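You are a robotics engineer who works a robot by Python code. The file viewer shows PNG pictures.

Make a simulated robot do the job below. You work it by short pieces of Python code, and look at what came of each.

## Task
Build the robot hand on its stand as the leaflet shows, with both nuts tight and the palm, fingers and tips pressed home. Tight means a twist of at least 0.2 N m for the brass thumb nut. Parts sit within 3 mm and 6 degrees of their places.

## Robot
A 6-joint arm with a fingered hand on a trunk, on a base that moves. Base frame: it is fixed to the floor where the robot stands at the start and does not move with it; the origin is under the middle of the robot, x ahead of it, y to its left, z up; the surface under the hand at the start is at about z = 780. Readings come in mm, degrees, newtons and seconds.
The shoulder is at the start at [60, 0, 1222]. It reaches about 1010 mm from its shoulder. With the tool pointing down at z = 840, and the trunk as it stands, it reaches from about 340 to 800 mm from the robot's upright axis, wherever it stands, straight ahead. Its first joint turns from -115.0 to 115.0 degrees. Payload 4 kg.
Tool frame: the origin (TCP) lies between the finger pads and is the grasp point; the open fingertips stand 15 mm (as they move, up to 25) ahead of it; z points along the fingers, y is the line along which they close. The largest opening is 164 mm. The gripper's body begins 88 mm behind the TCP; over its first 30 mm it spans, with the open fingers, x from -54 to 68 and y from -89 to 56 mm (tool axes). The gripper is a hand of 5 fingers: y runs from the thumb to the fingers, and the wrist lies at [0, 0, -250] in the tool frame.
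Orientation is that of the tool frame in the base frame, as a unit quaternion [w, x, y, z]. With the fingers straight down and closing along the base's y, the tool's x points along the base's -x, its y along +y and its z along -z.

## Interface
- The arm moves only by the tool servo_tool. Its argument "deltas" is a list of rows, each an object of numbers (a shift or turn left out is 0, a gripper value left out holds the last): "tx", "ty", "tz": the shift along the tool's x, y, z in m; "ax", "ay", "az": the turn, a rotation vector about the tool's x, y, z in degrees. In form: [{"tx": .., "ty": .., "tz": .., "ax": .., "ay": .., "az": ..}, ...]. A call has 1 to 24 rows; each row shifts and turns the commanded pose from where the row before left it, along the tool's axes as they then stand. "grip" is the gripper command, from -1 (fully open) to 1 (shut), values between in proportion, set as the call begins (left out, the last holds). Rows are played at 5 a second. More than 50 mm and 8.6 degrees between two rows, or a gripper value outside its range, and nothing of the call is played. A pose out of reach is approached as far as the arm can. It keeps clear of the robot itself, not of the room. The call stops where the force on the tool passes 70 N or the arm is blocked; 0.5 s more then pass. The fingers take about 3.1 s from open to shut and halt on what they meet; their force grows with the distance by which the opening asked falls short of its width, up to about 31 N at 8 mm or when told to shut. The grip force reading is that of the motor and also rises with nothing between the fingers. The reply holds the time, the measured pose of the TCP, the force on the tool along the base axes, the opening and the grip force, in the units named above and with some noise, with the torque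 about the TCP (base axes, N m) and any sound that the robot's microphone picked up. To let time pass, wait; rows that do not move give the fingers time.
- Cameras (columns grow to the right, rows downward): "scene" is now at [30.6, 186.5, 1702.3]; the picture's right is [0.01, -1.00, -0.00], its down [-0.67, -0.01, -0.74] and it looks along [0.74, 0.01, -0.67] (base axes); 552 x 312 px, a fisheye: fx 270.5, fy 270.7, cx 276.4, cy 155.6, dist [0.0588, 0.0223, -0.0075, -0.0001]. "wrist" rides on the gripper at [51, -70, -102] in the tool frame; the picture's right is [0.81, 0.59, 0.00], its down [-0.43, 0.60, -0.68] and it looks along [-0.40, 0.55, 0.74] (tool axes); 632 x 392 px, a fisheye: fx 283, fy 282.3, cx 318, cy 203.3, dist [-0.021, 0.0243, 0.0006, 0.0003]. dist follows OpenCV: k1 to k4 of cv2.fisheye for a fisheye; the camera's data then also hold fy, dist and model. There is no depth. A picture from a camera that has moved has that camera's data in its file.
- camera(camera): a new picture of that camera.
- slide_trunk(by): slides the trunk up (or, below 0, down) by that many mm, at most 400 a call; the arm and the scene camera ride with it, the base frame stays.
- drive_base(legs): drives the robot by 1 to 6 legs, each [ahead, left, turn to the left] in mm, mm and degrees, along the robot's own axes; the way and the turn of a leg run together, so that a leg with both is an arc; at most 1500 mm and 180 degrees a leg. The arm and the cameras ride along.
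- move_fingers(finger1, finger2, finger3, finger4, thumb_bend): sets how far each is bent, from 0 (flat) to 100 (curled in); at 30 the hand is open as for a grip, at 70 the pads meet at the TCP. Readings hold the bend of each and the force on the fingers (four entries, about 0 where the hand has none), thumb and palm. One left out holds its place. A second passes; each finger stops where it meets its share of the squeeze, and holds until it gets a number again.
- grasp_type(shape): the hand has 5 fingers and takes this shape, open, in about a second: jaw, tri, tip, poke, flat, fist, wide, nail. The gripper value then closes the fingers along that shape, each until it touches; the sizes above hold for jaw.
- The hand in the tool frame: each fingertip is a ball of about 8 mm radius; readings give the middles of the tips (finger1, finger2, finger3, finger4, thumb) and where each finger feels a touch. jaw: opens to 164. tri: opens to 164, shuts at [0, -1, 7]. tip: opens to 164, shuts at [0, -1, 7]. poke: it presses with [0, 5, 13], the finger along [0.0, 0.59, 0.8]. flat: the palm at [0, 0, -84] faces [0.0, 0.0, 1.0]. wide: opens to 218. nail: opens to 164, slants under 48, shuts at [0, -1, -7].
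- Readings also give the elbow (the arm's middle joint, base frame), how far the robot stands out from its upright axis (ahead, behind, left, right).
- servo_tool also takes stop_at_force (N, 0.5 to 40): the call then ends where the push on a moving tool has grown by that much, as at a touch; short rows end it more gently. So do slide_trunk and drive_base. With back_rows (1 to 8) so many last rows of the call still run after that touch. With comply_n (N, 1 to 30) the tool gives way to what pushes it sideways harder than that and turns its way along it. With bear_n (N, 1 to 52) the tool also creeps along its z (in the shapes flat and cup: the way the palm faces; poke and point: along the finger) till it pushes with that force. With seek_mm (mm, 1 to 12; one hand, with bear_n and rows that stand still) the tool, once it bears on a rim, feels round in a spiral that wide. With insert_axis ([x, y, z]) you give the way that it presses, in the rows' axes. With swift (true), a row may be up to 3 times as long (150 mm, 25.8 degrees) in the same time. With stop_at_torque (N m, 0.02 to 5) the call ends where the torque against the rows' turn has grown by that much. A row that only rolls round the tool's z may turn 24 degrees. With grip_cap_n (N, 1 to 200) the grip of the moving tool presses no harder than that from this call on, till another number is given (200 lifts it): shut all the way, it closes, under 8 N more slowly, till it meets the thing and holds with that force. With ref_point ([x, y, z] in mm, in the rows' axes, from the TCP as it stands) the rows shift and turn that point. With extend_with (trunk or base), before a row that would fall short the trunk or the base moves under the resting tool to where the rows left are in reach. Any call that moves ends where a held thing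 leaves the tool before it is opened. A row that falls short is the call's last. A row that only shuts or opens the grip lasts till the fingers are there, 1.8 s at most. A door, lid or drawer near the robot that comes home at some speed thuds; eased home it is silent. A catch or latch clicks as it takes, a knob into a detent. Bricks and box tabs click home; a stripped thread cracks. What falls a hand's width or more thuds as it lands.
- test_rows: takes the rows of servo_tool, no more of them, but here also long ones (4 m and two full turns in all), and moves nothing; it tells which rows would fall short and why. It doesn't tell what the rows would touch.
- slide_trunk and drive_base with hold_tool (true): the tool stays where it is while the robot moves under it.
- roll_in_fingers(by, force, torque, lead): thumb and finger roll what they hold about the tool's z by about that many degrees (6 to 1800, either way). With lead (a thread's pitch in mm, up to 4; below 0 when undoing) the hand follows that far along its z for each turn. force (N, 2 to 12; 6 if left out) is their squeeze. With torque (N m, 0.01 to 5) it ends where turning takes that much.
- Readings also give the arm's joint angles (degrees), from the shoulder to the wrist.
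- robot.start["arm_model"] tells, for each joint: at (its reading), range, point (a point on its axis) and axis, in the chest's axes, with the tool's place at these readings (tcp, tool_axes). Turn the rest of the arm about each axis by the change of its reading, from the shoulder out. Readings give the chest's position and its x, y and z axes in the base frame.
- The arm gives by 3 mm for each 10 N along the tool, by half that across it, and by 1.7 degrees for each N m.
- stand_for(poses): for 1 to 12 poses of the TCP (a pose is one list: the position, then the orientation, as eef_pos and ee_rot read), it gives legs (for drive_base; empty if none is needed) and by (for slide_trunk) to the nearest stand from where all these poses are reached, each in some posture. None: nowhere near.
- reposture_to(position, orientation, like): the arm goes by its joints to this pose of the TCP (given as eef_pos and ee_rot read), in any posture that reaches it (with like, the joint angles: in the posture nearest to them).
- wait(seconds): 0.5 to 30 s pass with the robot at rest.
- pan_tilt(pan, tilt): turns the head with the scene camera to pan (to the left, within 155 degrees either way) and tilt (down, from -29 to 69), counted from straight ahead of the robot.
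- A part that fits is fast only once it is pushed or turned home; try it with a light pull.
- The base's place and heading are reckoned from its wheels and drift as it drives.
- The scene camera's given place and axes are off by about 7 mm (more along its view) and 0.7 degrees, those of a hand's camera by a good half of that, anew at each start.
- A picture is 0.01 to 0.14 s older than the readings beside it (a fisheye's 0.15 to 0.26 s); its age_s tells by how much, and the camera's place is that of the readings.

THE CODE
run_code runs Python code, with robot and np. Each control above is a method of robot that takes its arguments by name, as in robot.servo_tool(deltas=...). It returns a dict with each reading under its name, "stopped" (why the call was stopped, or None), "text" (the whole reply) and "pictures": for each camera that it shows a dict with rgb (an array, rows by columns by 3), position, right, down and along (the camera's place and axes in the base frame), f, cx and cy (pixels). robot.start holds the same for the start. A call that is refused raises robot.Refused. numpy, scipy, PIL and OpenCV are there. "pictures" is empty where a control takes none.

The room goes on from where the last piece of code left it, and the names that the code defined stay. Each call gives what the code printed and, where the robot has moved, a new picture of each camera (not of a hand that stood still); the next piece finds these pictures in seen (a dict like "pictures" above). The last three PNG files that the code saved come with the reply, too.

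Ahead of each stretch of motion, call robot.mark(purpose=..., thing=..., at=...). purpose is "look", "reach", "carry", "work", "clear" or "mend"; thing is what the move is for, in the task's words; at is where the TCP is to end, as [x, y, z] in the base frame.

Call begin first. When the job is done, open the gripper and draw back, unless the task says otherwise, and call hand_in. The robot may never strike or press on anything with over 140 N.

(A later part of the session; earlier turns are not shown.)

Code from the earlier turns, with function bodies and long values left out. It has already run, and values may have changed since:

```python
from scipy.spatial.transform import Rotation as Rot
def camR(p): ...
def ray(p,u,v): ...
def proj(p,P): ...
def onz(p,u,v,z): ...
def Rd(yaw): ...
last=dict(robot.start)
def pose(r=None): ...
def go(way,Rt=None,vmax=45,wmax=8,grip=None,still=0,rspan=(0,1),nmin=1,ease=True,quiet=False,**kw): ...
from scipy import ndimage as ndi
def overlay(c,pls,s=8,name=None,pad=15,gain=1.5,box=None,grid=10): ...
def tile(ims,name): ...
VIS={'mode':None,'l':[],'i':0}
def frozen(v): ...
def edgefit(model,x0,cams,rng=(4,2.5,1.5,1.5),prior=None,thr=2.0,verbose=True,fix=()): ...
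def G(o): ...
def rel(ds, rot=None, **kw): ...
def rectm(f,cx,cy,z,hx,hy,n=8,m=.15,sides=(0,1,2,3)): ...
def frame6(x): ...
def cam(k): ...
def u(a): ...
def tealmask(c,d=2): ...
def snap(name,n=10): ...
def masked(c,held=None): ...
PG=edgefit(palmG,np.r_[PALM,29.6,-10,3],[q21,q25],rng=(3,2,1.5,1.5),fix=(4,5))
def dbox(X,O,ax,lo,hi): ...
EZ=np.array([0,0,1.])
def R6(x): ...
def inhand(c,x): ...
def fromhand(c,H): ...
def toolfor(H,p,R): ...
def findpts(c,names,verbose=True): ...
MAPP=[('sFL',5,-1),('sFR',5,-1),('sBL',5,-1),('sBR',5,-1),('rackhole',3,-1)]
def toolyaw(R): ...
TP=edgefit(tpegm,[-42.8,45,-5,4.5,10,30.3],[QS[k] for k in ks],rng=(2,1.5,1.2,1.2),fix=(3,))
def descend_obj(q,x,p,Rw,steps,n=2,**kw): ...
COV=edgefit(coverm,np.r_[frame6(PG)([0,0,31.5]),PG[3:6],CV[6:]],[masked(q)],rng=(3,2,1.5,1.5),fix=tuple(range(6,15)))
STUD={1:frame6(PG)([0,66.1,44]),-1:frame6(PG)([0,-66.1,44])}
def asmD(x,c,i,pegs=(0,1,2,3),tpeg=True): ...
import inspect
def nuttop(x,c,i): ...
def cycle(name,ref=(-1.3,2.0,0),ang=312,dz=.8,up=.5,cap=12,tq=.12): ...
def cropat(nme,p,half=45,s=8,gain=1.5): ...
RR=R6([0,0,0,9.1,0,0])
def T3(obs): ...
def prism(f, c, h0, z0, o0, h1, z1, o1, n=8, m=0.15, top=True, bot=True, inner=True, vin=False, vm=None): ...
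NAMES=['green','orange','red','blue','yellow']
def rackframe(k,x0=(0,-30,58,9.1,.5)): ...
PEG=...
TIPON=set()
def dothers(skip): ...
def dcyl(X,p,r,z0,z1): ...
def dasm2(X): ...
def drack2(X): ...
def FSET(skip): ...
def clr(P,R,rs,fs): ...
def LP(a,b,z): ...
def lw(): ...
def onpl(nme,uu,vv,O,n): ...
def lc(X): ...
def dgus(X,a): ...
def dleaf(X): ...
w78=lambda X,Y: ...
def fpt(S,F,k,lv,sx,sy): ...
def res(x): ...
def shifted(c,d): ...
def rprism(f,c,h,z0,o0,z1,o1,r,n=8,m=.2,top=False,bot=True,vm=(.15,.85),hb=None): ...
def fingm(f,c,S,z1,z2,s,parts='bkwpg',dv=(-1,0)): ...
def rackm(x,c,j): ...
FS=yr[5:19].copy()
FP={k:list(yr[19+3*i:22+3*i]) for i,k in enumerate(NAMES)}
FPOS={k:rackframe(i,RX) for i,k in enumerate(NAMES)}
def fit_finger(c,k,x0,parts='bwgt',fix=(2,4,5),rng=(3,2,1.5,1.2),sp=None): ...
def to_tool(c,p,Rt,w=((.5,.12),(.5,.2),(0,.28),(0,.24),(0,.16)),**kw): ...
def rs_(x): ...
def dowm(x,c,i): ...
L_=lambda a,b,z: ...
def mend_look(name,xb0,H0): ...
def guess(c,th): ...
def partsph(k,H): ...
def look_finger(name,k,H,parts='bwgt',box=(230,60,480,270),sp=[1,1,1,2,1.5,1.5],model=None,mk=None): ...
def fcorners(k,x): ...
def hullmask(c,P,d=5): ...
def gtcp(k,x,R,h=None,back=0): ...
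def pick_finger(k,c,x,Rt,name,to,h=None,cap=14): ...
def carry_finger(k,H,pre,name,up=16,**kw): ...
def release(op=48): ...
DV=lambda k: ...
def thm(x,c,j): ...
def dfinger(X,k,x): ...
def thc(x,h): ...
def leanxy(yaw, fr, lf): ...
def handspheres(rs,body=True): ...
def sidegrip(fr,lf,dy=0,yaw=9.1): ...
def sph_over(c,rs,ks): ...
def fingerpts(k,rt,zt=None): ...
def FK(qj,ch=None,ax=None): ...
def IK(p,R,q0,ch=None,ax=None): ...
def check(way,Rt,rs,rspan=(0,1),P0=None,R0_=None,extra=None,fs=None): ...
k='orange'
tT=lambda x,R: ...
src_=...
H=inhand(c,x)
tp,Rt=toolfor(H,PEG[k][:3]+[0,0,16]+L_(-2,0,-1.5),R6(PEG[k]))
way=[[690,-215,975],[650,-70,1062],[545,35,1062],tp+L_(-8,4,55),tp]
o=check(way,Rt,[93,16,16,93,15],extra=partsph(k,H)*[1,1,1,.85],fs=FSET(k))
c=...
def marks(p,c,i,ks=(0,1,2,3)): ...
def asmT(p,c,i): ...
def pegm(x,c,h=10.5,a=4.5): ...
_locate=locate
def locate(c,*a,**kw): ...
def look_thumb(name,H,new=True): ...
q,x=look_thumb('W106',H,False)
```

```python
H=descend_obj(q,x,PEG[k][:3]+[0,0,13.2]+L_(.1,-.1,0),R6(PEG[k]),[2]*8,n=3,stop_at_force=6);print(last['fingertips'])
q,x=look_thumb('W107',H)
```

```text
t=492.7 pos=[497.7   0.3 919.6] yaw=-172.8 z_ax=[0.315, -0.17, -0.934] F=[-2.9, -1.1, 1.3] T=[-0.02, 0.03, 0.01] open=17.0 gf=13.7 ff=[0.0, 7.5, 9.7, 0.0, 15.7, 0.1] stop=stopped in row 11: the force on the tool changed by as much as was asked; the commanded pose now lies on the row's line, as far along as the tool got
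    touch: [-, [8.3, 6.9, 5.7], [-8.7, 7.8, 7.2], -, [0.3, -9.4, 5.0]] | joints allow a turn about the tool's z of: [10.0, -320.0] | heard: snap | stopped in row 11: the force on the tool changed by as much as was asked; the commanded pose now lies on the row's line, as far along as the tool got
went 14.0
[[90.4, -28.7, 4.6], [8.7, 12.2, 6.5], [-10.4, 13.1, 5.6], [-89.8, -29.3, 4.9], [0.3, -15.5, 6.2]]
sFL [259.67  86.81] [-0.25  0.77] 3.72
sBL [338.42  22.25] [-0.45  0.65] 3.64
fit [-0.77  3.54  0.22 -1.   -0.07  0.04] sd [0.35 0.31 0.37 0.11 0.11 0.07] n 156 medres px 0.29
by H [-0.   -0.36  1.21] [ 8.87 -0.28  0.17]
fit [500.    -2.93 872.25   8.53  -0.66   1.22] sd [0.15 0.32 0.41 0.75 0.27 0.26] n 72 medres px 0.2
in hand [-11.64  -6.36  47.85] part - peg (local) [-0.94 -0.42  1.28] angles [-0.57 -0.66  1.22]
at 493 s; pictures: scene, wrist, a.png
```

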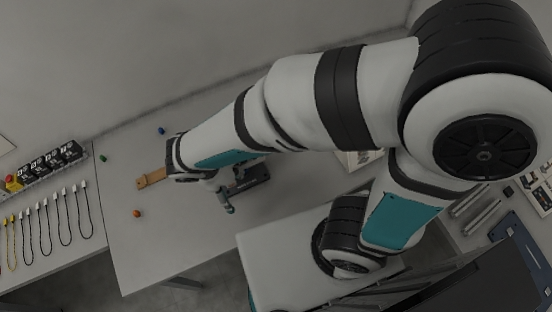

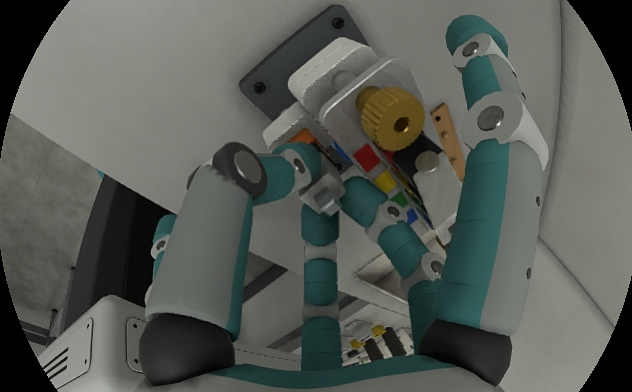

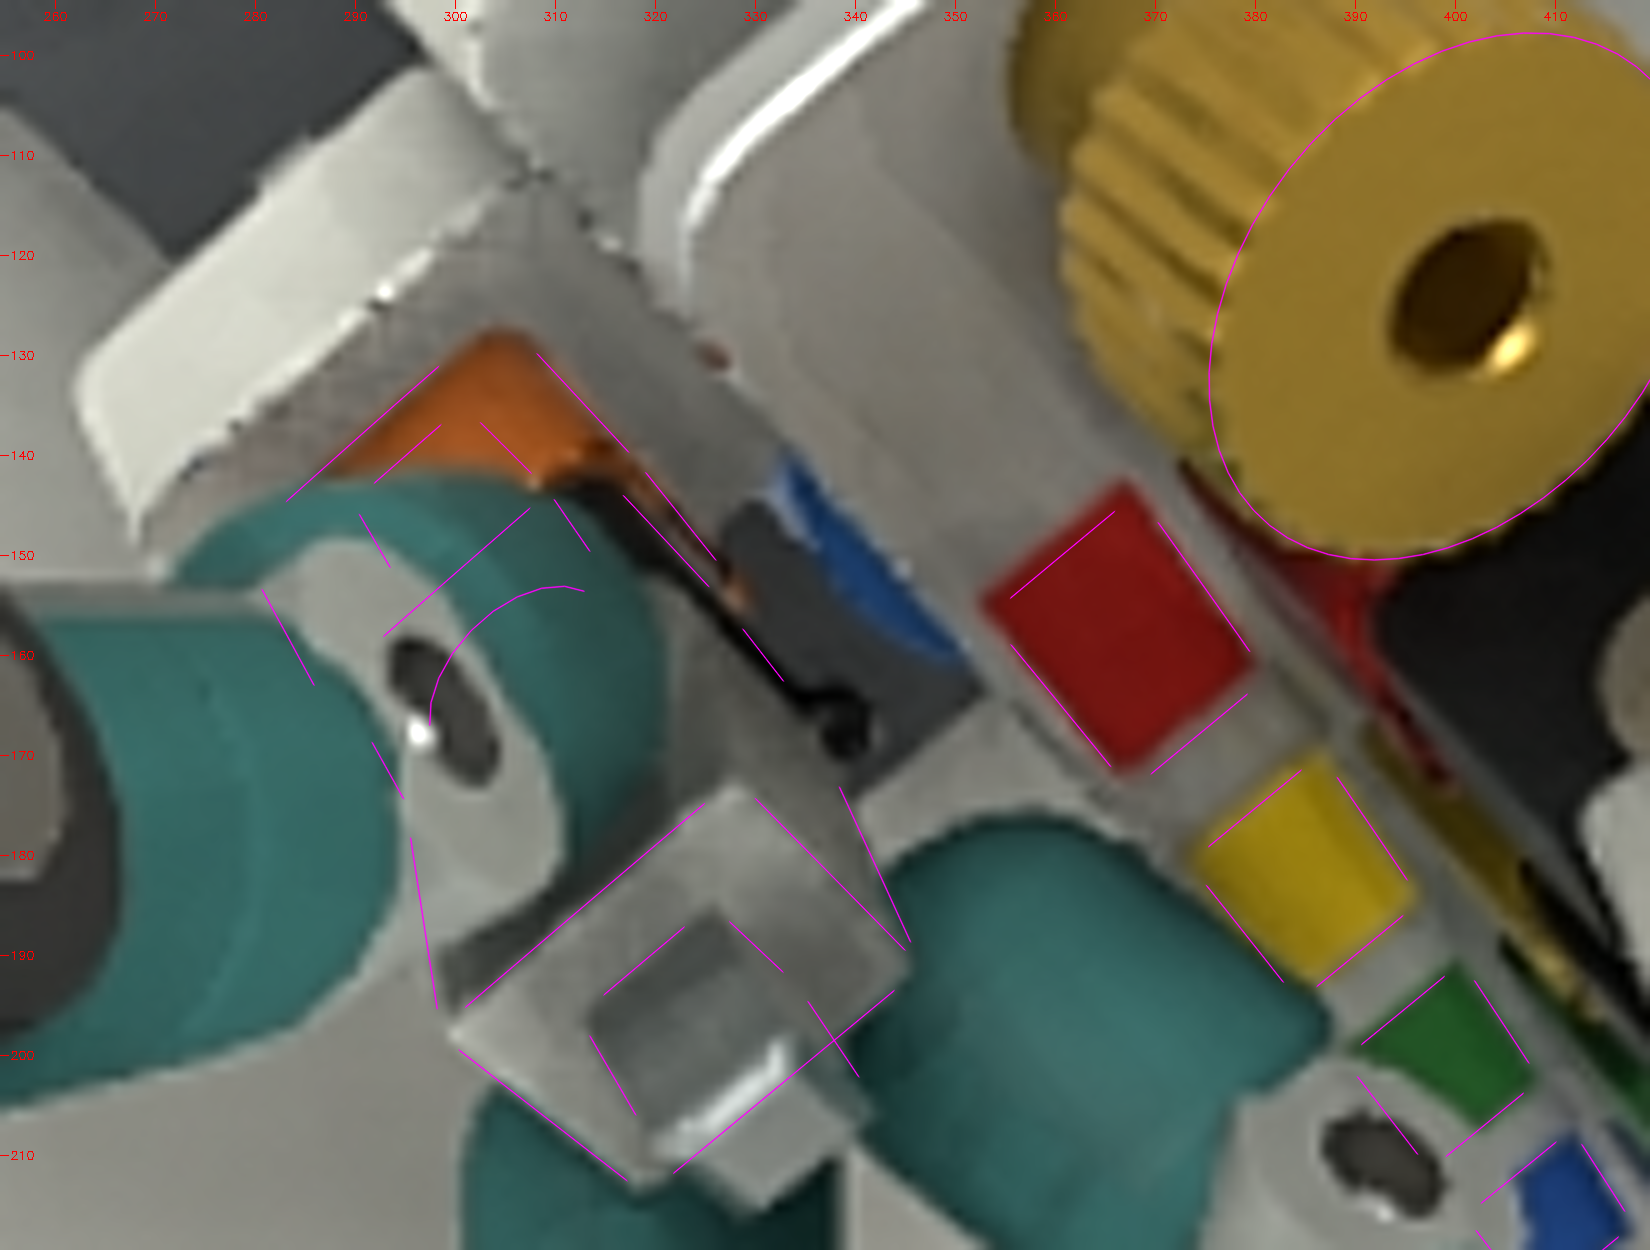

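```python
FPOS['orange']=PEG['orange'].copy()
c=cam('W94a');rt0=onz(c,376,223,781);print(rt0)
p0=np.array([800,-412,793.])
for v_ in['W94a','W98a','W102','W105','W93','W7']: print(v_,proj(cam(v_),p0),cam(v_)['position'])
tile([cropat(v_,p0,26,9,1.7) for v_ in['W94a','W98a','W93','W105']],'a.png')
```

```text
[ 774.61 -395.33  781.  ]
W94a [368.41 260.04] [ 621.01 -363.61  921.78]
W98a [259.98 303.66] [ 601.35 -243.87  917.78]
W102 [459.1  187.66] [ 662.88 -117.81  954.03]
W105 [454.17 186.71] [ 671.57 -122.88  956.43]
W93 [358.39 206.59] [ 620.17 -361.6   985.03]
W7 [113.77 329.48] [621.65  38.78 896.7 ]
at 493 s; pictures: a.png
```

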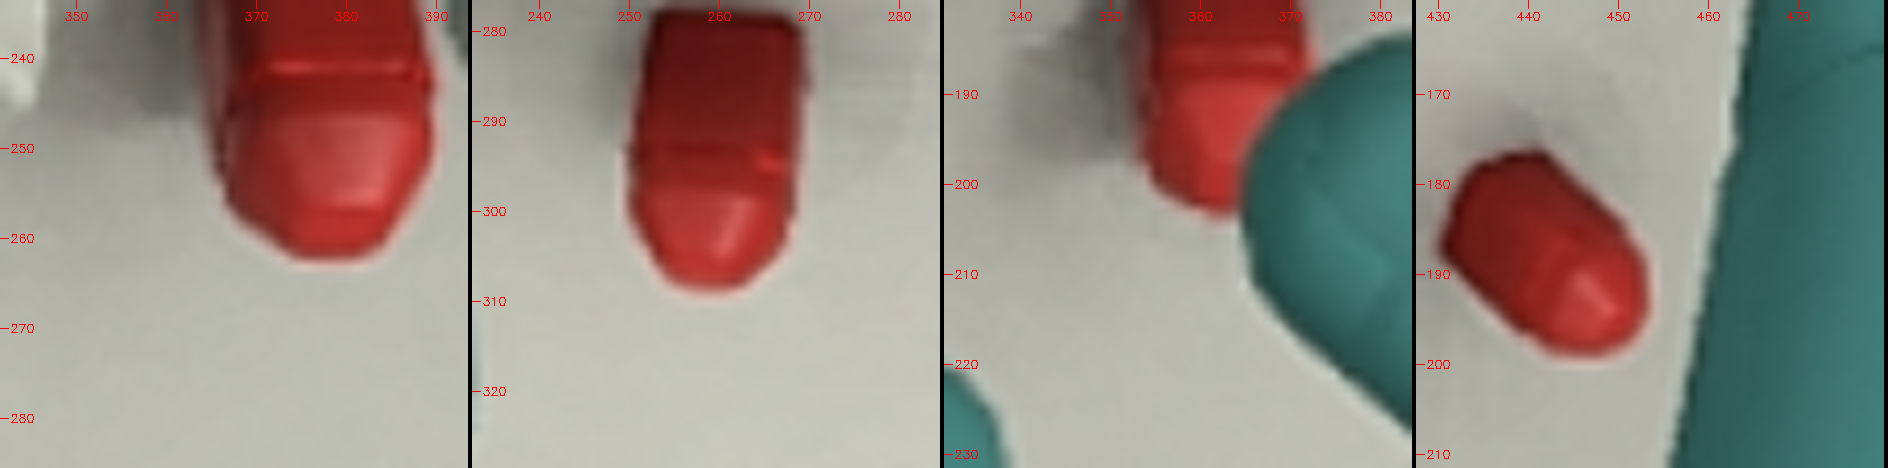

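```python
from scipy.spatial import ConvexHull
def rsq(a,r,z,n=6,b=None):
    b=a if b is None else b;P=[]
    for q_,(sx,sy) in enumerate([(1,1),(-1,1),(-1,-1),(1,-1)]):
        t=np.radians(q_*90+np.linspace(0,90,n));P.append(np.stack([sx*(a-r)+r*np.cos(t),sy*(b-r)+r*np.sin(t),t*0+z],1))
    return np.vstack(P)
TS=np.array([8.8,3.,16,8.4,21,4.5,29,8.8])  # half, corner radius, h1, half2, h2, top half, h3, half y
def tippts(S): 
    e=S[7]-S[0];return np.vstack([rsq(S[0],S[1],0,b=S[7]),rsq(S[0],S[1],S[2],b=S[7]),rsq(S[3],min(S[1]*1.5,S[3]),S[4],b=S[3]+e),rsq(S[5],S[5]*.7,S[6])])
def silh(c,P,n=72):
    uv=proj(c,P);h=ConvexHull(uv);m=uv.mean(0);t=np.linspace(0,2*np.pi,n);d=np.stack([np.cos(t),np.sin(t)],1)
    A=h.equations;den=d@A[:,:2].T;num=-(A[:,:2]@m+A[:,2]);s=np.where(den>1e-9,num/np.maximum(den,1e-9),1e9).min(1)
    q=m+d*s[:,None];return c['position']+ray(c,q[:,0],q[:,1])*150
def tipm(x,c,S=None): return [(silh(c,frame6(x)(tippts(TS if S is None else S))),0)]
vs=['W94a','W98a','W98b','W102','W105','W97','W76b','W7'];cl_=[cam(v_) for v_ in vs]
def redc(c,p,col='red'):
    uv=proj(c,p);im=c['rgbf'];sat=(im.max(2)-im.min(2))/(im.max(2)+8);U,V=np.meshgrid(np.arange(632),np.arange(392))
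    m=(sat>.5)&~tealmask(c)&(np.hypot(U-uv[0],V-uv[1])<32);lab,n=ndi.label(m);i=max(range(1,n+1),key=lambda j:(lab==j).sum()/(5+np.hypot(U[lab==j].mean()-uv[0],V[lab==j].mean()-uv[1])))
    return np.array([U[lab==i].mean(),V[lab==i].mean()])
offs=[]
for c in cl_:
    c['mask']=tealmask(c);b=redc(c,np.array([782,-398,794.]));offs.append(onz(c,*b,794.5)[:2])
print(np.array(offs))
t0=np.r_[TS,-32,np.ravel(offs)]
def tm(x,c,j): return tipm(np.r_[x[9+2*j:11+2*j],780.8,x[8],0,0],c,x[:8])
best=None
for yw in(-32,13):
    t0[8]=yw;t=edgefit(tm,t0,cl_,rng=(4,3,2,1.5,1.2),prior=lambda y:(y[:8]-TS)/3,verbose=False);print(t[:9],t[9:].reshape(-1,2))
    tile([overlay(c,tm(t,c,j),6,pad=3,grid=20,gain=1.8) for j,c in enumerate(cl_)],'a.png' if yw<0 else 'b.png')
    if yw<0: tr_=t
```

```text
[[ 780.27 -398.31]
 [ 778.26 -395.83]
 [ 780.44 -397.88]
 [ 780.9  -393.58]
 [ 780.2  -393.86]
 [ 778.85 -397.47]
 [ 786.01 -391.49]
 [ 778.72 -394.5 ]]
[  8.34   3.84  15.98   7.99  21.61   4.35  26.79   8.17 -31.2 ] [[ 782.16 -399.27]
 [ 781.26 -398.12]
 [ 782.95 -399.86]
 [ 782.84 -397.59]
 [ 781.91 -397.86]
 [ 781.21 -399.17]
 [ 789.04 -393.81]
 [ 781.16 -401.02]]
[ 9.7  11.61 16.19  8.47 22.12  4.31 26.85  9.31  8.14] [[ 782.26 -399.35]
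 [ 781.18 -398.  ]
 [ 782.95 -399.78]
 [ 782.83 -397.51]
 [ 781.9  -397.8 ]
 [ 781.24 -399.13]
 [ 789.01 -393.72]
 [ 781.22 -401.19]]
at 493 s; pictures: a.png, b.png
```

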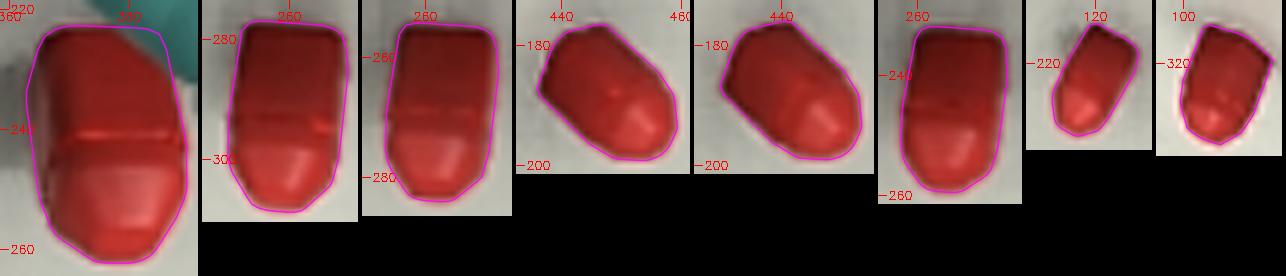

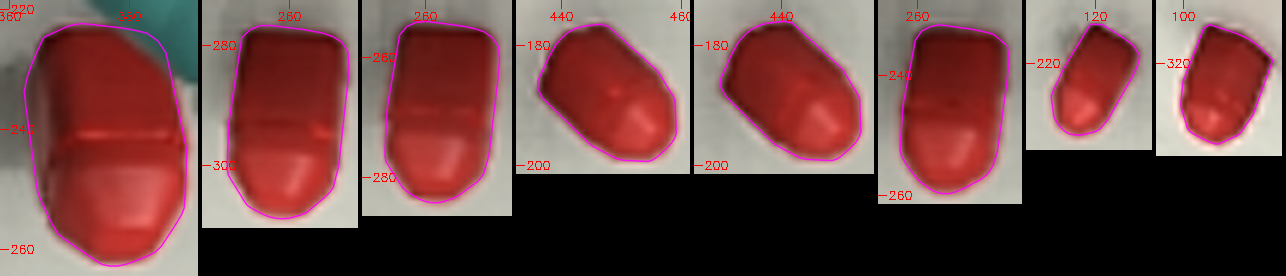

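```python
TS=np.array([8.25,3.6,16,8.0,21.6,4.35,26.8,8.25])
def seatof(k):
    x=PEG[k];dv=DV(k);return np.r_[frame6(x)([dv[0]*8,dv[1]*8,FP[k][1]]),x[3],0,0]
SEAT={k:seatof(k) for k in NAMES}
def dfinger(X,k,x):
    O=np.array(x[:3]);ax=[u(x[3]),u(x[3]+90),EZ];z1,z2,s=FP[k];dv=np.array(DV(k),float)
    d=np.minimum(dbox(X,O,ax,[-8,-6,0],[8,6,13])-3,dbox(X,O,ax,[-6.7,-5,0],[6.7,5,z1])-3);d=np.minimum(d,dbox(X,O,ax,[-5,-9.6,z1-5],[5,9.6,z1+5]))
    for t in np.linspace(0,1,9)[:-1]:
        o=dv*s*(t+1/16);d=np.minimum(d,dbox(X,O,ax,[o[0]-8.8,o[1]-8.8,z1+(z2-z1)*t],[o[0]+8.8,o[1]+8.8,z1+(z2-z1)*(t+1/8)]))
    o=dv*s
    if k in TIPON: return np.minimum(d,dbox(X,O,ax,[o[0]-4.7,o[1]-4.7,z2],[o[0]+4.7,o[1]+4.7,z2+23.3])-3.6)
    return np.minimum(d,dbox(X,O,ax,[o[0]-4,o[1]-4,z2],[o[0]+4,o[1]+4,z2+9.5]))
TH={'red':15,'blue':17.5,'green':15,'yellow':15,'orange':16};TY={k:-80.95 for k in NAMES};TY['orange']=9.1
for order in(['red','yellow','blue','green','orange'],):
    TIPON=set()
    for k in order:
        p=SEAT[k][:3]+[0,0,TH[k]+6.5];print(k,p,[clr(p,Rd(TY[k]),rs,dict(asm=dasm2,fing=dothers(k))) for rs in([93,17,17,93,14.5],[112,27,27,112,27])],IK(p,Rd(TY[k]),[-30,0,0,130,0,50,20]),IK(p+[0,0,45],Rd(TY[k]),[-30,0,0,130,0,50,20])[2]);TIPON.add(k)
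TIPON=set()
TIP={'red':np.r_[782,-399,780.8,-31.2,0,0]}
P,R=pose();hv=TIP['red'][:3]+[0,0,52];Rr=Rd(-121.2)
way=[P-R[:,2]*45,P+[-10,5,135],[640,-130,1050],[775,-360,920],hv]
o=check(way,Rr,[112,28,28,112,28],rspan=(.15,.8),fs=FSET(None))
```

```text
red [536.38  -4.09 991.5 ] [{'asm': (42.0, 1), 'fing': (0.6, 2)}, {'asm': (41.9, 1), 'fing': (5.0, 2)}] (array([-32.,  -5.,   0., 127.,   0.,  57.,  23.]), 0.0, 13) 10
yellow [ 540.29  -28.78 1001.47] [{'asm': (58.9, 3), 'fing': (1.7, 1)}, {'asm': (57.6, 1), 'fing': (5.7, 1)}] (array([-28.,  -7.,   0., 128.,   0.,  59.,  20.]), 0.0, 11) 8
blue [548.12 -78.17 982.02] [{'asm': (32.6, 2), 'fing': (-0.4, 1)}, {'asm': (32.5, 2), 'fing': (4.3, 1)}] (array([-21.,  -8.,   0., 132.,   0.,  56.,  12.]), 0.0, 10) 7
green [544.21 -53.47 994.18] [{'asm': (52.2, 0), 'fing': (1.6, 1)}, {'asm': (51.1, 2), 'fing': (5.6, 1)}] (array([-25.,  -8.,   0., 130.,   0.,  58.,  16.]), 0.0, 10) 7
orange [497.78   4.23 945.18] [{'asm': (12.5, 2), 'fing': (9.5, 3)}, {'asm': (9.3, 2), 'fing': (12.1, 3)}] (array([-37.,  -5.,   0., 135.,   0.,  50., -62.]), 0.0, 12) 9
{'leaf': (45.0, 0.67), 'rack': (49.5, 0.99), 'asm': (11.8, 0.0), 'fing': (3.9, 0.0), 'table': (37.3, 0.99), 'wall': (182.8, 0.99)} would fall short: row 5 (row 5: joint 2 at its end (1 is at the shoulder); short by 12.0 mm and 1.0 degrees; another posture of the arm reaches the last pose; with extend_with the robot looks for a place from which the rows are in reach)
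at 493 s; pictures: scene, wrist
```

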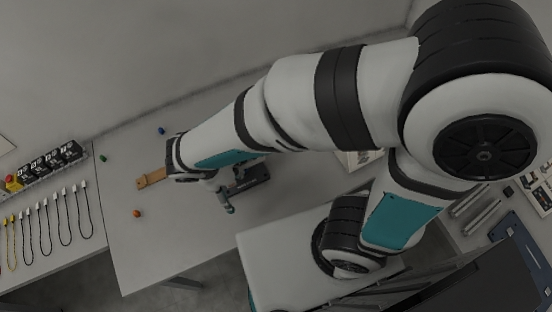

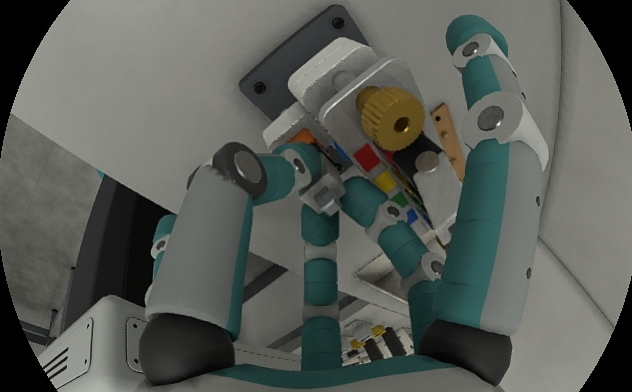

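```python
ok=None
for mid,rs in([[P+[5,40,100],[600,10,1040],[690,-170,1000]],(.08,.7)],[[P+[8,55,85],[600,40,1030],[690,-170,1000]],(.08,.7)]):
    way=[P-R[:,2]*40]+mid+[[775,-360,910],hv]
    o=check(way,Rr,[112,28,28,112,28],rspan=rs,fs=FSET(None))
    if min(v[0] for v in o.values())>3: ok=rs;break
if ok:
    robot.mark(purpose='clear',thing='thumb',at=[float(v) for v in way[0]])
    r=rel([[0,0,0]]*2,grip=G(42));print(r['fingertips'])
    c=snap('W108')
    robot.mark(purpose='reach',thing='red tip',at=[782,-399,802])
    r=go(way,Rr,rspan=ok,still=2,vmax=45)
    c=snap('W109');c['mask']=tealmask(c)
    def fit_tip(c,x0,fix=(2,4,5),rng=(5,3,2,1.5,1.2),sp=None):
        pr=(lambda y:(y-np.array(x0))/np.array(sp)) if sp is not None else None
        return edgefit(lambda x,c,i:tipm(x,c),x0,[c],rng=rng,fix=fix,prior=pr)
    x=fit_tip(c,TIP['red'],rng=(8,5,3,2,1.5,1.2));overlay(c,tipm(x,c),12,'a.png',pad=15,gain=1.8)
```

```text
{'leaf': (57.4, 0.99), 'rack': (49.5, 0.99), 'asm': (11.9, 0.0), 'fing': (3.9, 0.0), 'table': (37.3, 0.99), 'wall': (182.8, 0.99)} every row is in reach
t=494.6 pos=[497.5  -0.7 919.6] yaw=-173.0 z_ax=[0.317, -0.169, -0.933] F=[-1.2, 0.2, -0.8] T=[-0.01, -0.09, -0.03] open=41.2 gf=0.1 ff=[0.0, 1.7, 0.0, 0.0, 0.1, 0.1] stop=None
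    mean force: [-1.37, -0.51, 0.3] | touch: [-, [43.1, 47.2, -39.4], -, -, -] | joints allow a turn about the tool's z of: [10.0, -320.0]
[[111.9, -36.8, -11.1], [16.2, 24.3, 7.6], [-18.7, 24.3, 7.0], [-113.5, -37.2, -10.5], [-0.3, -29.6, 6.8]]
t=499.8 pos=[ 782.  -396.5  830.6] yaw=-121.2 z_ax=[-0.004, 0.007, -1.0] F=[-0.2, 1.0, 0.1] T=[-0.01, 0.04, -0.03] open=41.3 gf=0.1 ff=[0.0, 0.0, 0.0, 0.0, 0.0, 0.0] stop=None
    mean force: [0.06, -0.28, -0.15] | joints allow a turn about the tool's z of: [160.0, -180.0]
fit [ 780.88 -398.04  780.8   -32.14    0.      0.  ] sd [0.09 0.11 2.06] n 63 medres px 0.18
at 500 s; pictures: scene, wrist, a.png
```

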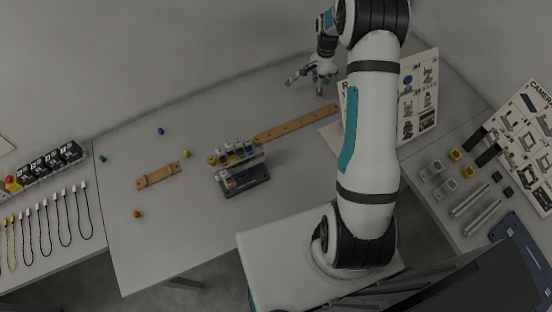

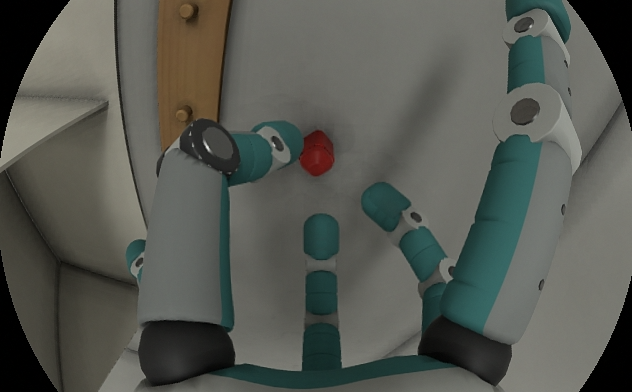

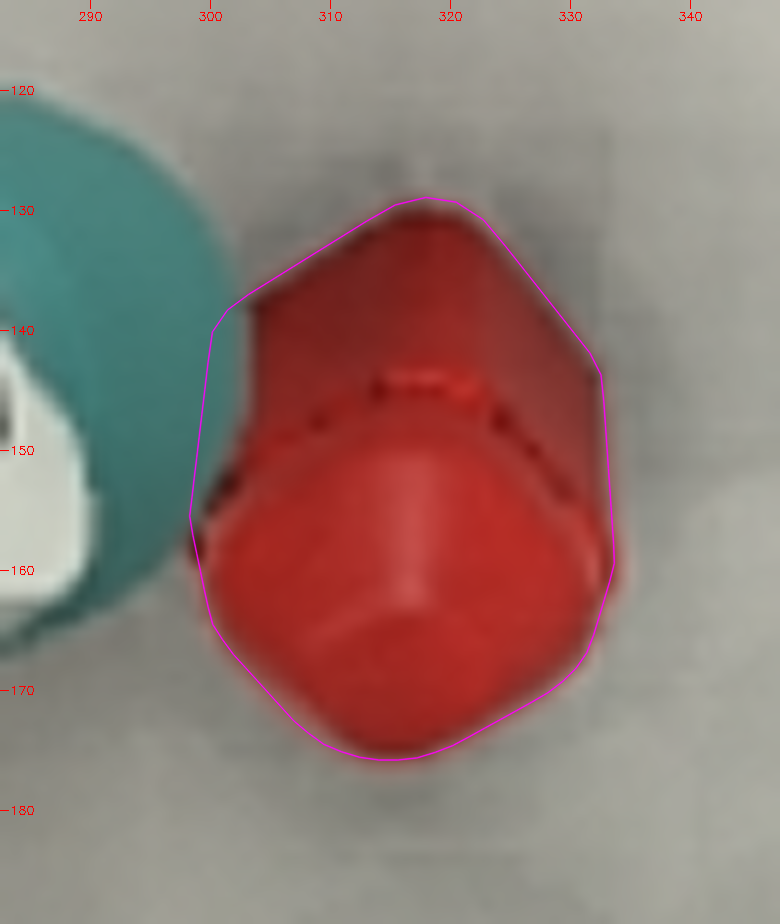

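```python
def pick_tip(k,c,x,hyaw,name,cap=14):
    Rt=Rd(hyaw);tg=lambda x,R:np.array(x[:3])+[0,0,TH[k]]-R[:,2]*6.5+R[:,1]*.4
    r=to_tool(c,tg(x,Rt),Rt,w=((.5,.12),(.5,.25),(0,.3),(0,.21),(0,.12),(0,0)))
    c=snap(name+'a');c['mask']=tealmask(c)
    x=fit_tip(c,x,fix=(4,5),rng=(6,4,2,1.5,1.2),sp=[3,3,1,3,1,1]);d=tg(x,c['tool'][1])-c['tool'][0];dyw=(x[3]-toolyaw(c['tool'][1])+45)%90-45;print('left to go',d,dyw)
    a=overlay(c,tipm(x,c),8,None,box=(270,130,380,240),grid=20,gain=1.8)
    if np.abs(d).max()>4 or abs(dyw)>7: tile([a],'a.png');return None
    dyw=dyw if abs(dyw)>2 else 0
    r=rel([d*[1,1,.7]]+[[0,0,0]]*5,rot=[[0,0,dyw]],grip=1,grip_cap_n=cap)
    Rn=Rot.from_euler('z',dyw,degrees=True).as_matrix()@c['tool'][1];x[3]=toolyaw(Rn)+90+(x[3]-toolyaw(Rn)+45)%90-45
    Hn=(Rn.T@(x[:3]-c['tool'][0]-d),Rn.T@R6(x))
    robot.mark(purpose='carry',thing=k+' tip',at=[float(v) for v in SEAT[k][:3]+[0,0,TH[k]+6.5]])
    r=rel([[0,0,4],[0,0,9],[0,0,12],[0,0,6],[0,0,0]]);print(r['fingertips'])
    c=snap(name+'b');c['mask']=tealmask(c)
    x=fit_tip(c,fromhand(c,Hn),fix=(),rng=(4,2,1.5,1.2),sp=[1.5,1.5,1,3,1.5,1.5]);H=inhand(c,x);print('in hand',Hn[0],H[0])
    tile([a,overlay(c,tipm(x,c),8,None,box=(270,130,380,240),grid=20,gain=1.8)],'a.png')
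    return H
H=pick_tip('red',c,x,-121.8,'W110')
```

```text
t=501.4 pos=[ 781.9 -398.3  802.6] yaw=-121.7 z_ax=[-0.001, -0.007, -1.0] F=[0.3, -0.3, 0.6] T=[-0.02, 0.02, -0.01] open=41.3 gf=0.1 ff=[0.0, 0.0, 0.1, 0.0, 0.0, 0.0] stop=None
    joints allow a turn about the tool's z of: [160.0, -180.0]
fit [ 783.77 -398.9   780.09  -31.16    0.      0.  ] sd [0.17 0.36 0.51 1.42] n 78 medres px 0.21
left to go [ 1.91 -1.28  0.07] 0.4110495556803926
t=503.1 pos=[ 783.  -399.3  802.8] yaw=-121.7 z_ax=[-0.001, -0.007, -1.0] F=[-0.1, 0.3, -1.0] T=[-0.01, 0.0, 0.02] open=16.8 gf=14.2 ff=[0.1, 6.6, 6.5, 0.0, 12.3, 0.0] stop=None
    mean force: [-0.12, -0.12, 0.02] | touch: [-, [7.3, 6.6, 6.3], [-6.6, 6.8, 6.3], -, [0.5, -11.2, 6.1]] | joints allow a turn about the tool's z of: [160.0, -180.0]
t=504.2 pos=[ 783.1 -399.9  832.4] yaw=-121.7 z_ax=[-0.001, -0.007, -1.0] F=[0.4, 0.4, 0.6] T=[0.0, -0.01, -0.01] open=16.4 gf=13.8 ff=[0.0, 6.8, 7.1, 0.1, 13.5, 0.0] stop=None
    touch: [-, [7.8, 6.4, 6.2], [-7.5, 6.1, 5.6], -, [0.6, -11.2, 6.2]] | joints allow a turn about the tool's z of: [160.0, -180.0]
[[89.8, -29.6, 4.7], [7.7, 11.7, 5.7], [-8.5, 11.8, 5.7], [-94.4, -30.1, 3.4], [0.3, -15.8, 5.6]]
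fit [ 783.02 -398.27  810.91  -30.94    0.83   -1.23] sd [0.33 0.44 0.69 1.61 1.06 1.81] n 44 medres px 0.14
in hand [ 0.04 -0.42 21.5 ] [ 0.51 -0.92 21.66]
at 504 s; pictures: scene, wrist, a.png
```

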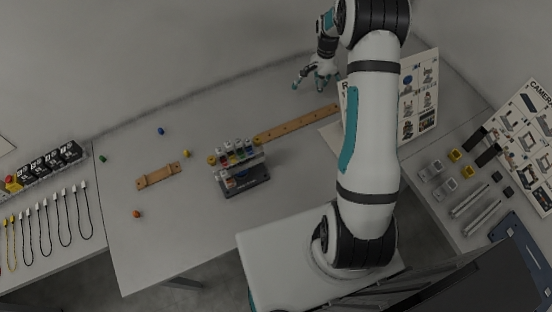

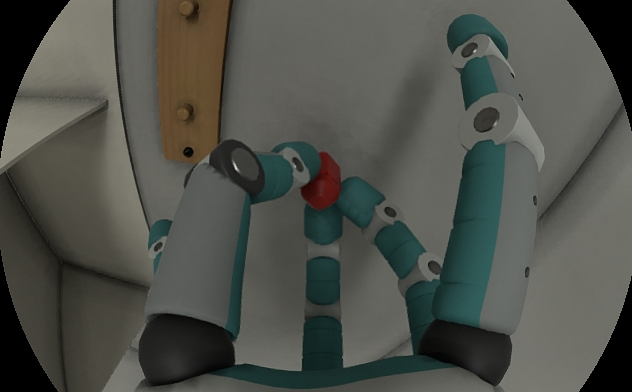

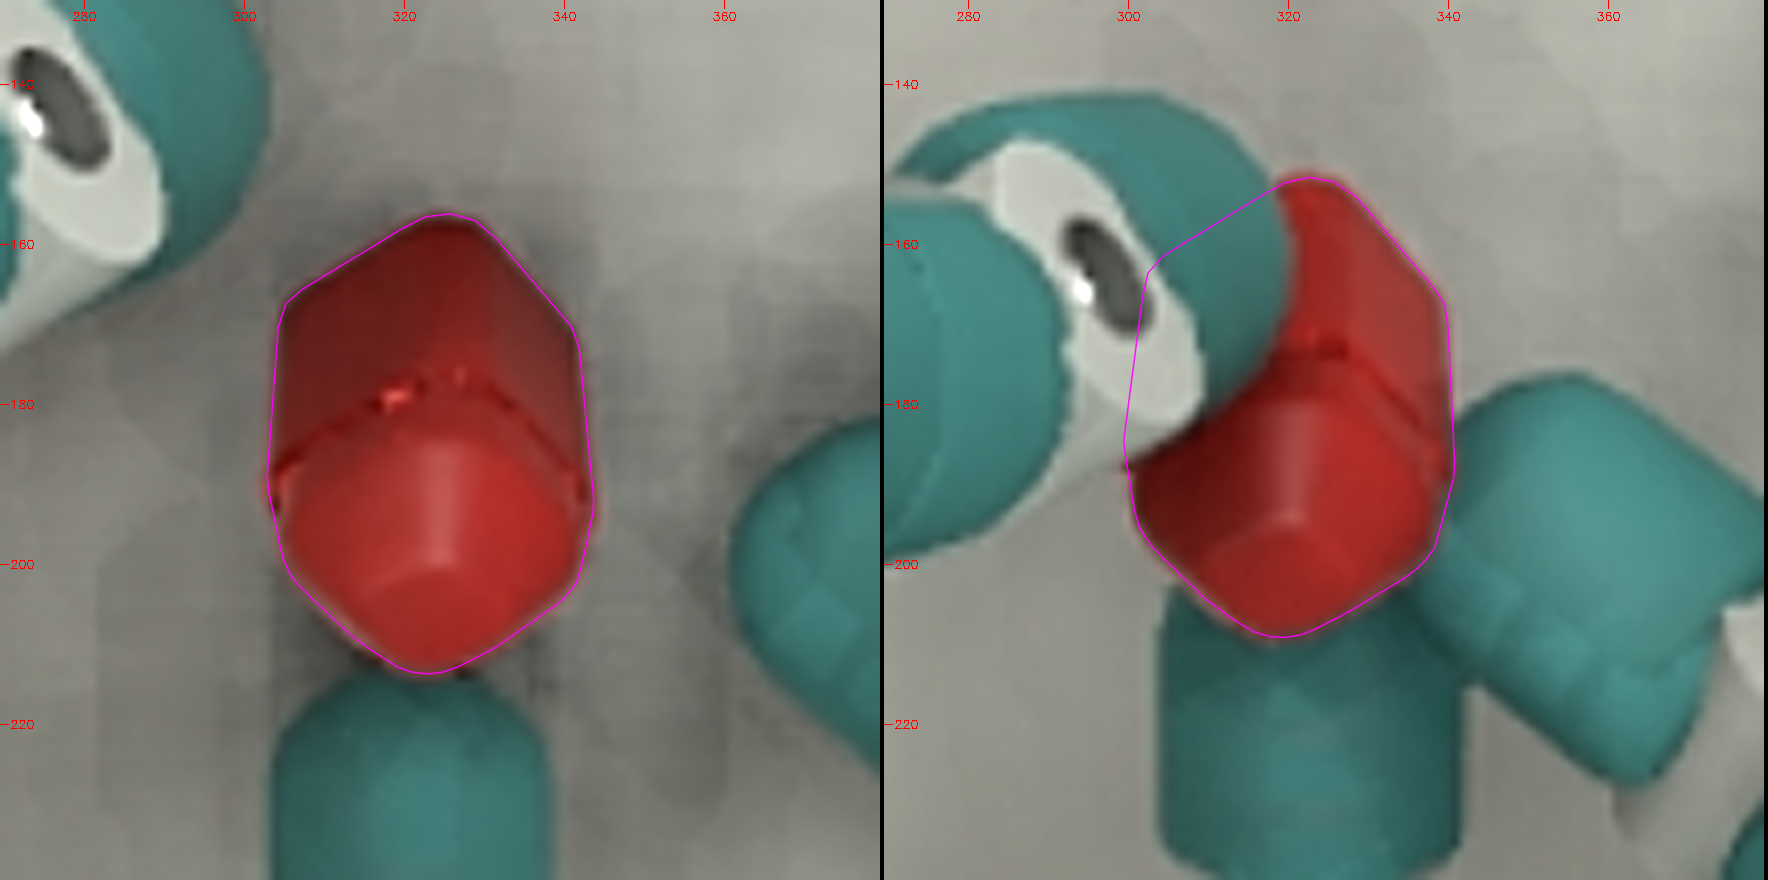

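```python
def dcover(X):
    O=np.array(PG[:3]);ax=[u(PG[3]),u(PG[3]+90),EZ];d=dbox(X,O,ax,[-25,-75,29],[25,75,32.8])
    for s in(1,-1): d=np.minimum(d,dcyl(X,STUD[s],11.5,923,934))
    return d
def visible(c,pls):
    out=[]
    if VIS['mode']=='play': keep=frozen(None)
    else:
        P=np.vstack([p for p,_ in pls]);d=c['position']-P;d/=np.linalg.norm(d,axis=1)[:,None];s=np.arange(3,110,2.)
        X=(P[:,None]+d[:,None]*s[None,:,None]).reshape(-1,3);D=np.minimum(dothers(None)(X),dcover(X)+.3).reshape(len(P),-1)
        ok=(D>np.where(s<9,-1e9,0)[None]+.02*np.minimum(s,40)[None]*(s>=25)).all(1)&((D[:,:3]>-.6).all(1));keep=[];i=0
        for p,_ in pls: keep.append(ok[i:i+len(p)]);i+=len(p)
        keep=frozen(keep)
    return [(p[m],pol) for (p,pol),m in zip(pls,keep) if m.sum()>=3]
def asmF(p,c,i):
    o=marks(p,c,i)+nuttop(np.r_[STUD[1][:2],934.7,0,0,0,11.9,11,24,7.2,3.45],c,i)[:1]
    for j in NAMES:
        o+=fingm(frame6(PEG[j]),c,FS,*FP[j],parts='bkwp' if j in TIPON else 'bkwpgt',dv=DV(j))
    return visible(c,o)
def look_tip(name,k,H,new=True,box=(230,40,450,260)):
    c=snap(name) if new else cam(name);x1=fromhand(c,H);cm=masked(c,frame6(x1)(tippts(TS)))
    q=locate(cm,findpts(cm,[MAPP[0],MAPP[1]],verbose=False),asmF,PG,rng=(5,3,2,1.5,1.2),sp=1.8);q['mask']=tealmask(q);x1=fromhand(q,H)
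    x=fit_tip(q,x1,fix=(),rng=(2,1.5,1.2),sp=[1,1,.6,2,.7,.7])
    print('by H',RR.T@(x1[:3]-SEAT[k][:3]),'in hand',inhand(q,x)[0],'tip - seat (local)',RR.T@(x[:3]-SEAT[k][:3]),'angles',x[3:]-SEAT[k][3:])
    overlay(q,tipm(x,q)+asmF(PG,q,0),7,'a.png',box=box,grid=20,gain=1.6)
    return q,x
def carry_tip(k,H,pre,name,over=35,rspan=(0,.85)):
    Rw=R6(SEAT[k])@Rot.from_euler('z',TY[k]+80.95,degrees=True).as_matrix() if False else None
    n=round((TY[k]+90-SEAT[k][3])/90);SEAT[k][3]+=90*n
    tp,Rt=toolfor(H,SEAT[k][:3]+[0,0,14.5],R6(SEAT[k]))
    way=[np.array(p,float) for p in pre]+[tp+[0,0,over],tp]
    o=check(way,Rt,[93,15,15,93,15],extra=np.array([[*(H[0]+H[1]@[0,0,9]),10]]),fs=FSET(None),rspan=rspan)
    if min(v[0] for v in o.values())>1:
        r=go(way,Rt,still=3,vmax=45,rspan=rspan);print(r['fingertips'],r['joint angles'])
        return look_tip(name,k,H)
    print('not moved');return None,None
c=cam('W110b');c['mask']=tealmask(c);x=fromhand(c,H);x[4:]=0
x=fit_tip(c,x,fix=(),rng=(1.5,1.2),sp=[1.5,1.5,.7,3,.6,.6]);H=inhand(c,x);print(H[0])
k='red';q,x=carry_tip(k,H,[[765,-350,925],[620,-70,1045]],'W111')
```

```text
fit [ 782.85 -398.14  811.05  -30.74    0.73   -0.07] sd [0.25 0.34 0.52 1.52 0.83 0.42] n 42 medres px 0.1
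[ 0.54 -1.13 21.52]
{'leaf': (64.9, 0.0), 'rack': (44.4, 0.0), 'asm': (51.0, 0.99), 'fing': (4.0, 0.99), 'table': (36.3, 0.0), 'wall': (185.7, 0.0)} every row is in reach
t=508.9 pos=[ 537.    -5.5 1007.3] yaw=-81.7 z_ax=[0.004, -0.011, -1.0] F=[-0.5, -0.5, -0.3] T=[-0.02, 0.0, -0.01] open=16.8 gf=13.8 ff=[0.0, 7.0, 8.2, 0.0, 15.3, 0.1] stop=None
    mean force: [-0.02, 0.19, -0.14] | touch: [-, [7.5, 5.5, 5.7], [-8.0, 6.5, 6.8], -, [0.0, -11.1, 5.9]] | joints allow a turn about the tool's z of: [140.0, -190.0]
[[88.8, -29.4, 4.3], [8.3, 11.0, 5.8], [-8.4, 11.0, 6.6], [-93.6, -29.7, 3.9], [0.3, -15.8, 5.6]] [-32.7, -6.3, 0.0, 126.3, -0.8, 60.1, 25.1]
fit [-0.67  1.15  1.37  0.02 -0.03 -0.07] sd [0.33 0.27 0.37 0.06 0.07 0.14] n 331 medres px 0.41
fit [534.83  -3.82 986.78   9.01   0.24  -0.11] sd [0.33 0.18 0.42 1.22 0.42 0.5 ] n 42 medres px 0.18
by H [-1.13  0.46 16.88] in hand [ 0.58 -1.49 21.63] tip - seat (local) [-1.49  0.51 16.78] angles [-0.04  0.24 -0.11]
at 509 s; pictures: scene, wrist, a.png
```

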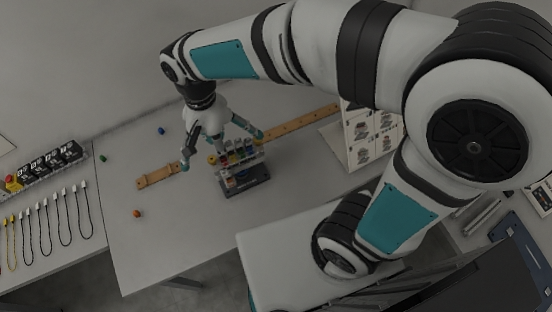

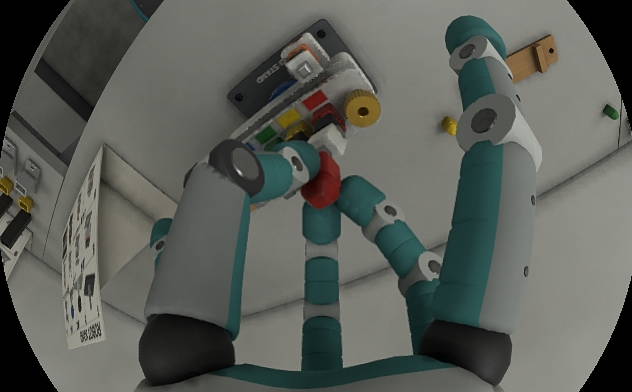

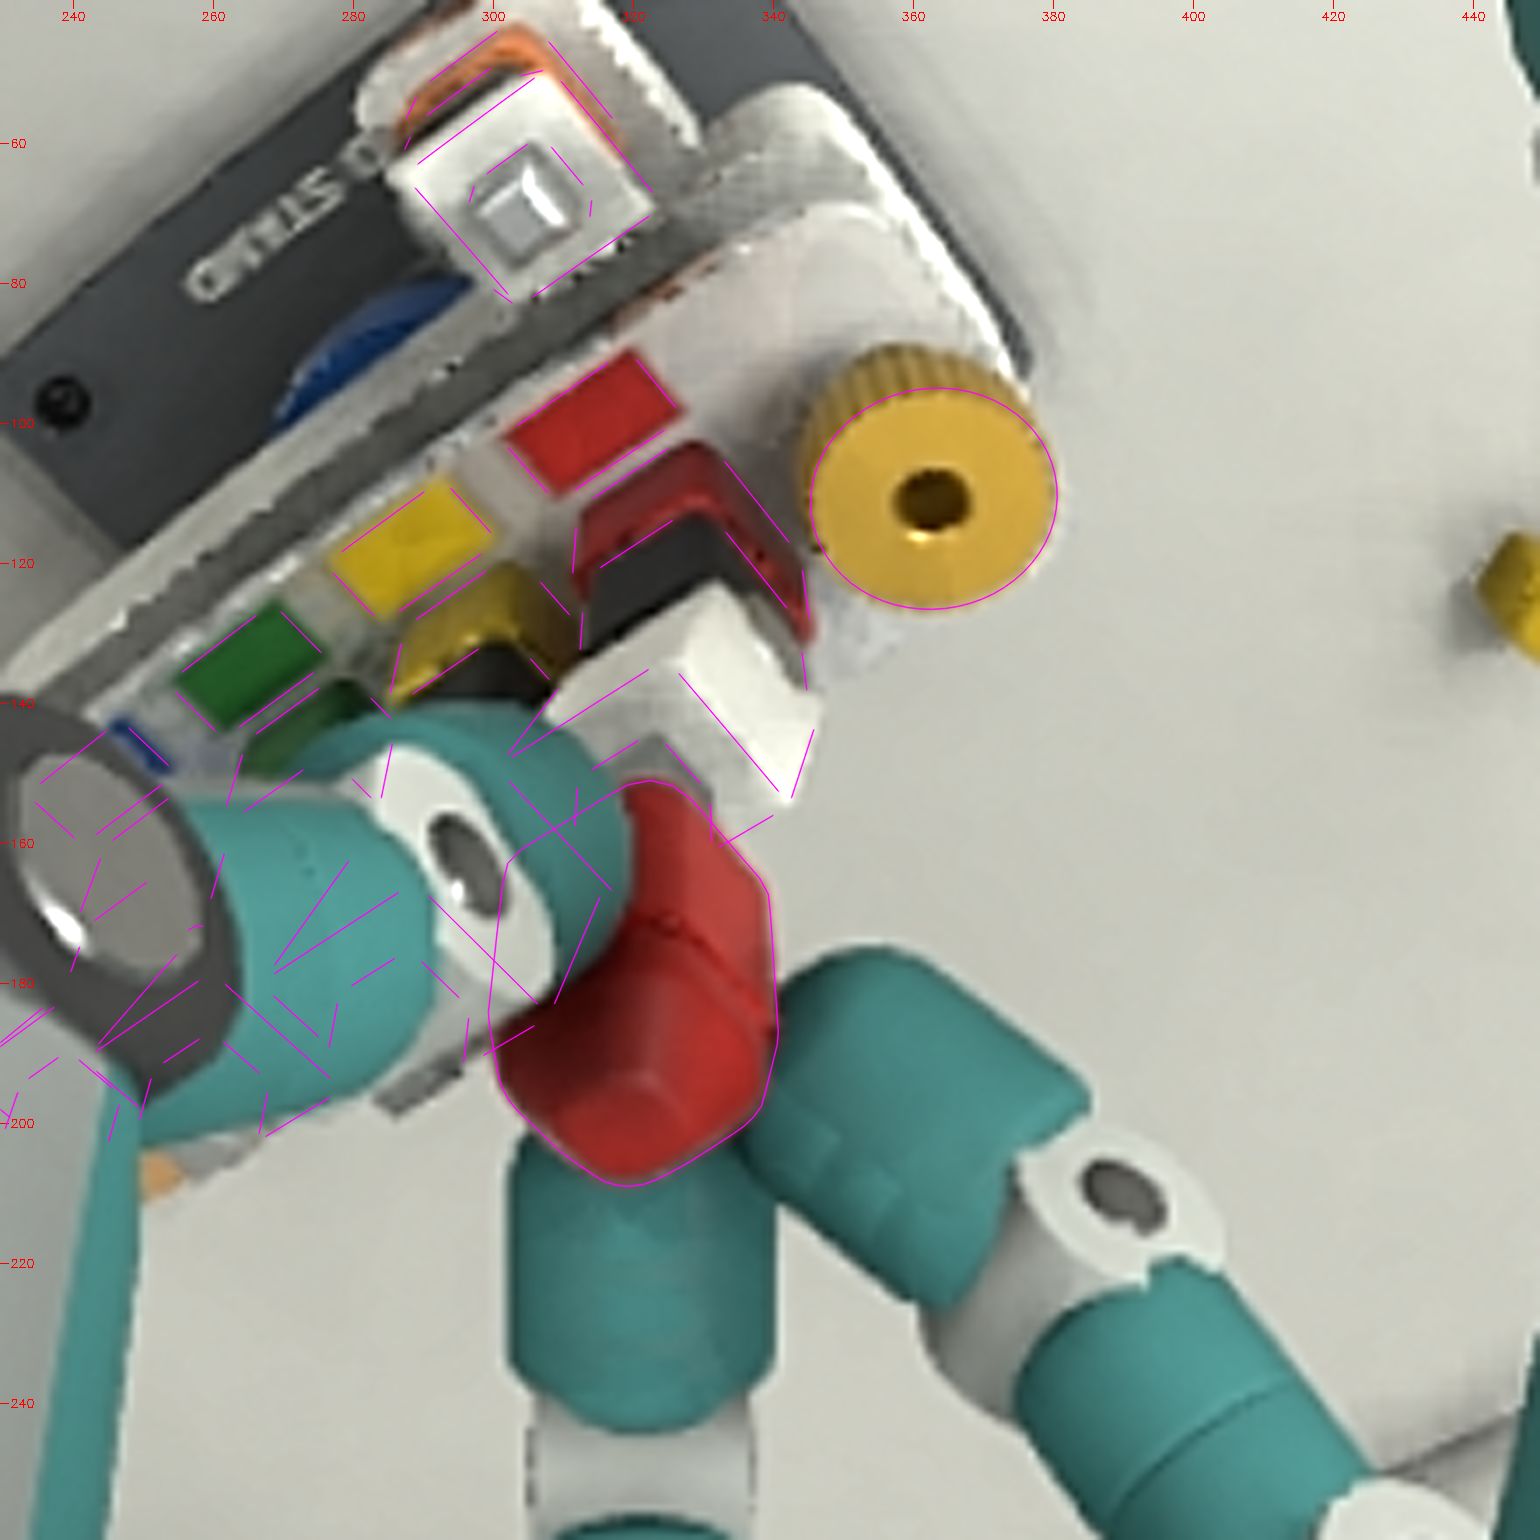

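```python
H=descend_obj(q,x,SEAT[k][:3]+[0,0,11.5],R6(SEAT[k]),[2]*8,n=2,stop_at_force=6);print(last['fingertips'])
q,x=look_tip('W112',k,H)
```

```text
t=511.2 pos=[539.   -5.6 994. ] yaw=-81.7 z_ax=[0.004, -0.011, -1.0] F=[-0.1, 1.0, -0.1] T=[0.04, -0.02, -0.01] open=16.8 gf=13.6 ff=[0.0, 7.5, 8.0, 0.0, 15.2, 0.0] stop=stopped in row 9: the force on the tool changed by as much as was asked; the commanded pose now lies on the row's line, as far along as the tool got
    touch: [-, [8.0, 6.3, 6.0], [-6.9, 5.6, 6.3], -, [-0.1, -11.4, 5.6]] | joints allow a turn about the tool's z of: [140.0, -190.0] | stopped in row 9: the force on the tool changed by as much as was asked; the commanded pose now lies on the row's line, as far along as the tool got
went 13.3
[[88.8, -29.4, 4.3], [8.8, 11.7, 5.7], [-8.4, 11.0, 6.6], [-93.6, -29.7, 3.9], [0.3, -15.8, 5.6]]
fit [-1.33  1.18  2.04  0.02 -0.25 -0.13] sd [0.42 0.28 0.29 0.05 0.09 0.15] n 311 medres px 0.47
fit [536.48  -3.92 974.51   9.04   0.35  -0.25] sd [0.28 0.15 0.37 1.15 0.45 0.46] n 42 medres px 0.15
by H [ 0.12 -0.1   4.49] in hand [ 0.84 -1.48 21.6 ] tip - seat (local) [0.13 0.16 4.51] angles [-0.01  0.35 -0.25]
at 511 s; pictures: scene, wrist, a.png
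```

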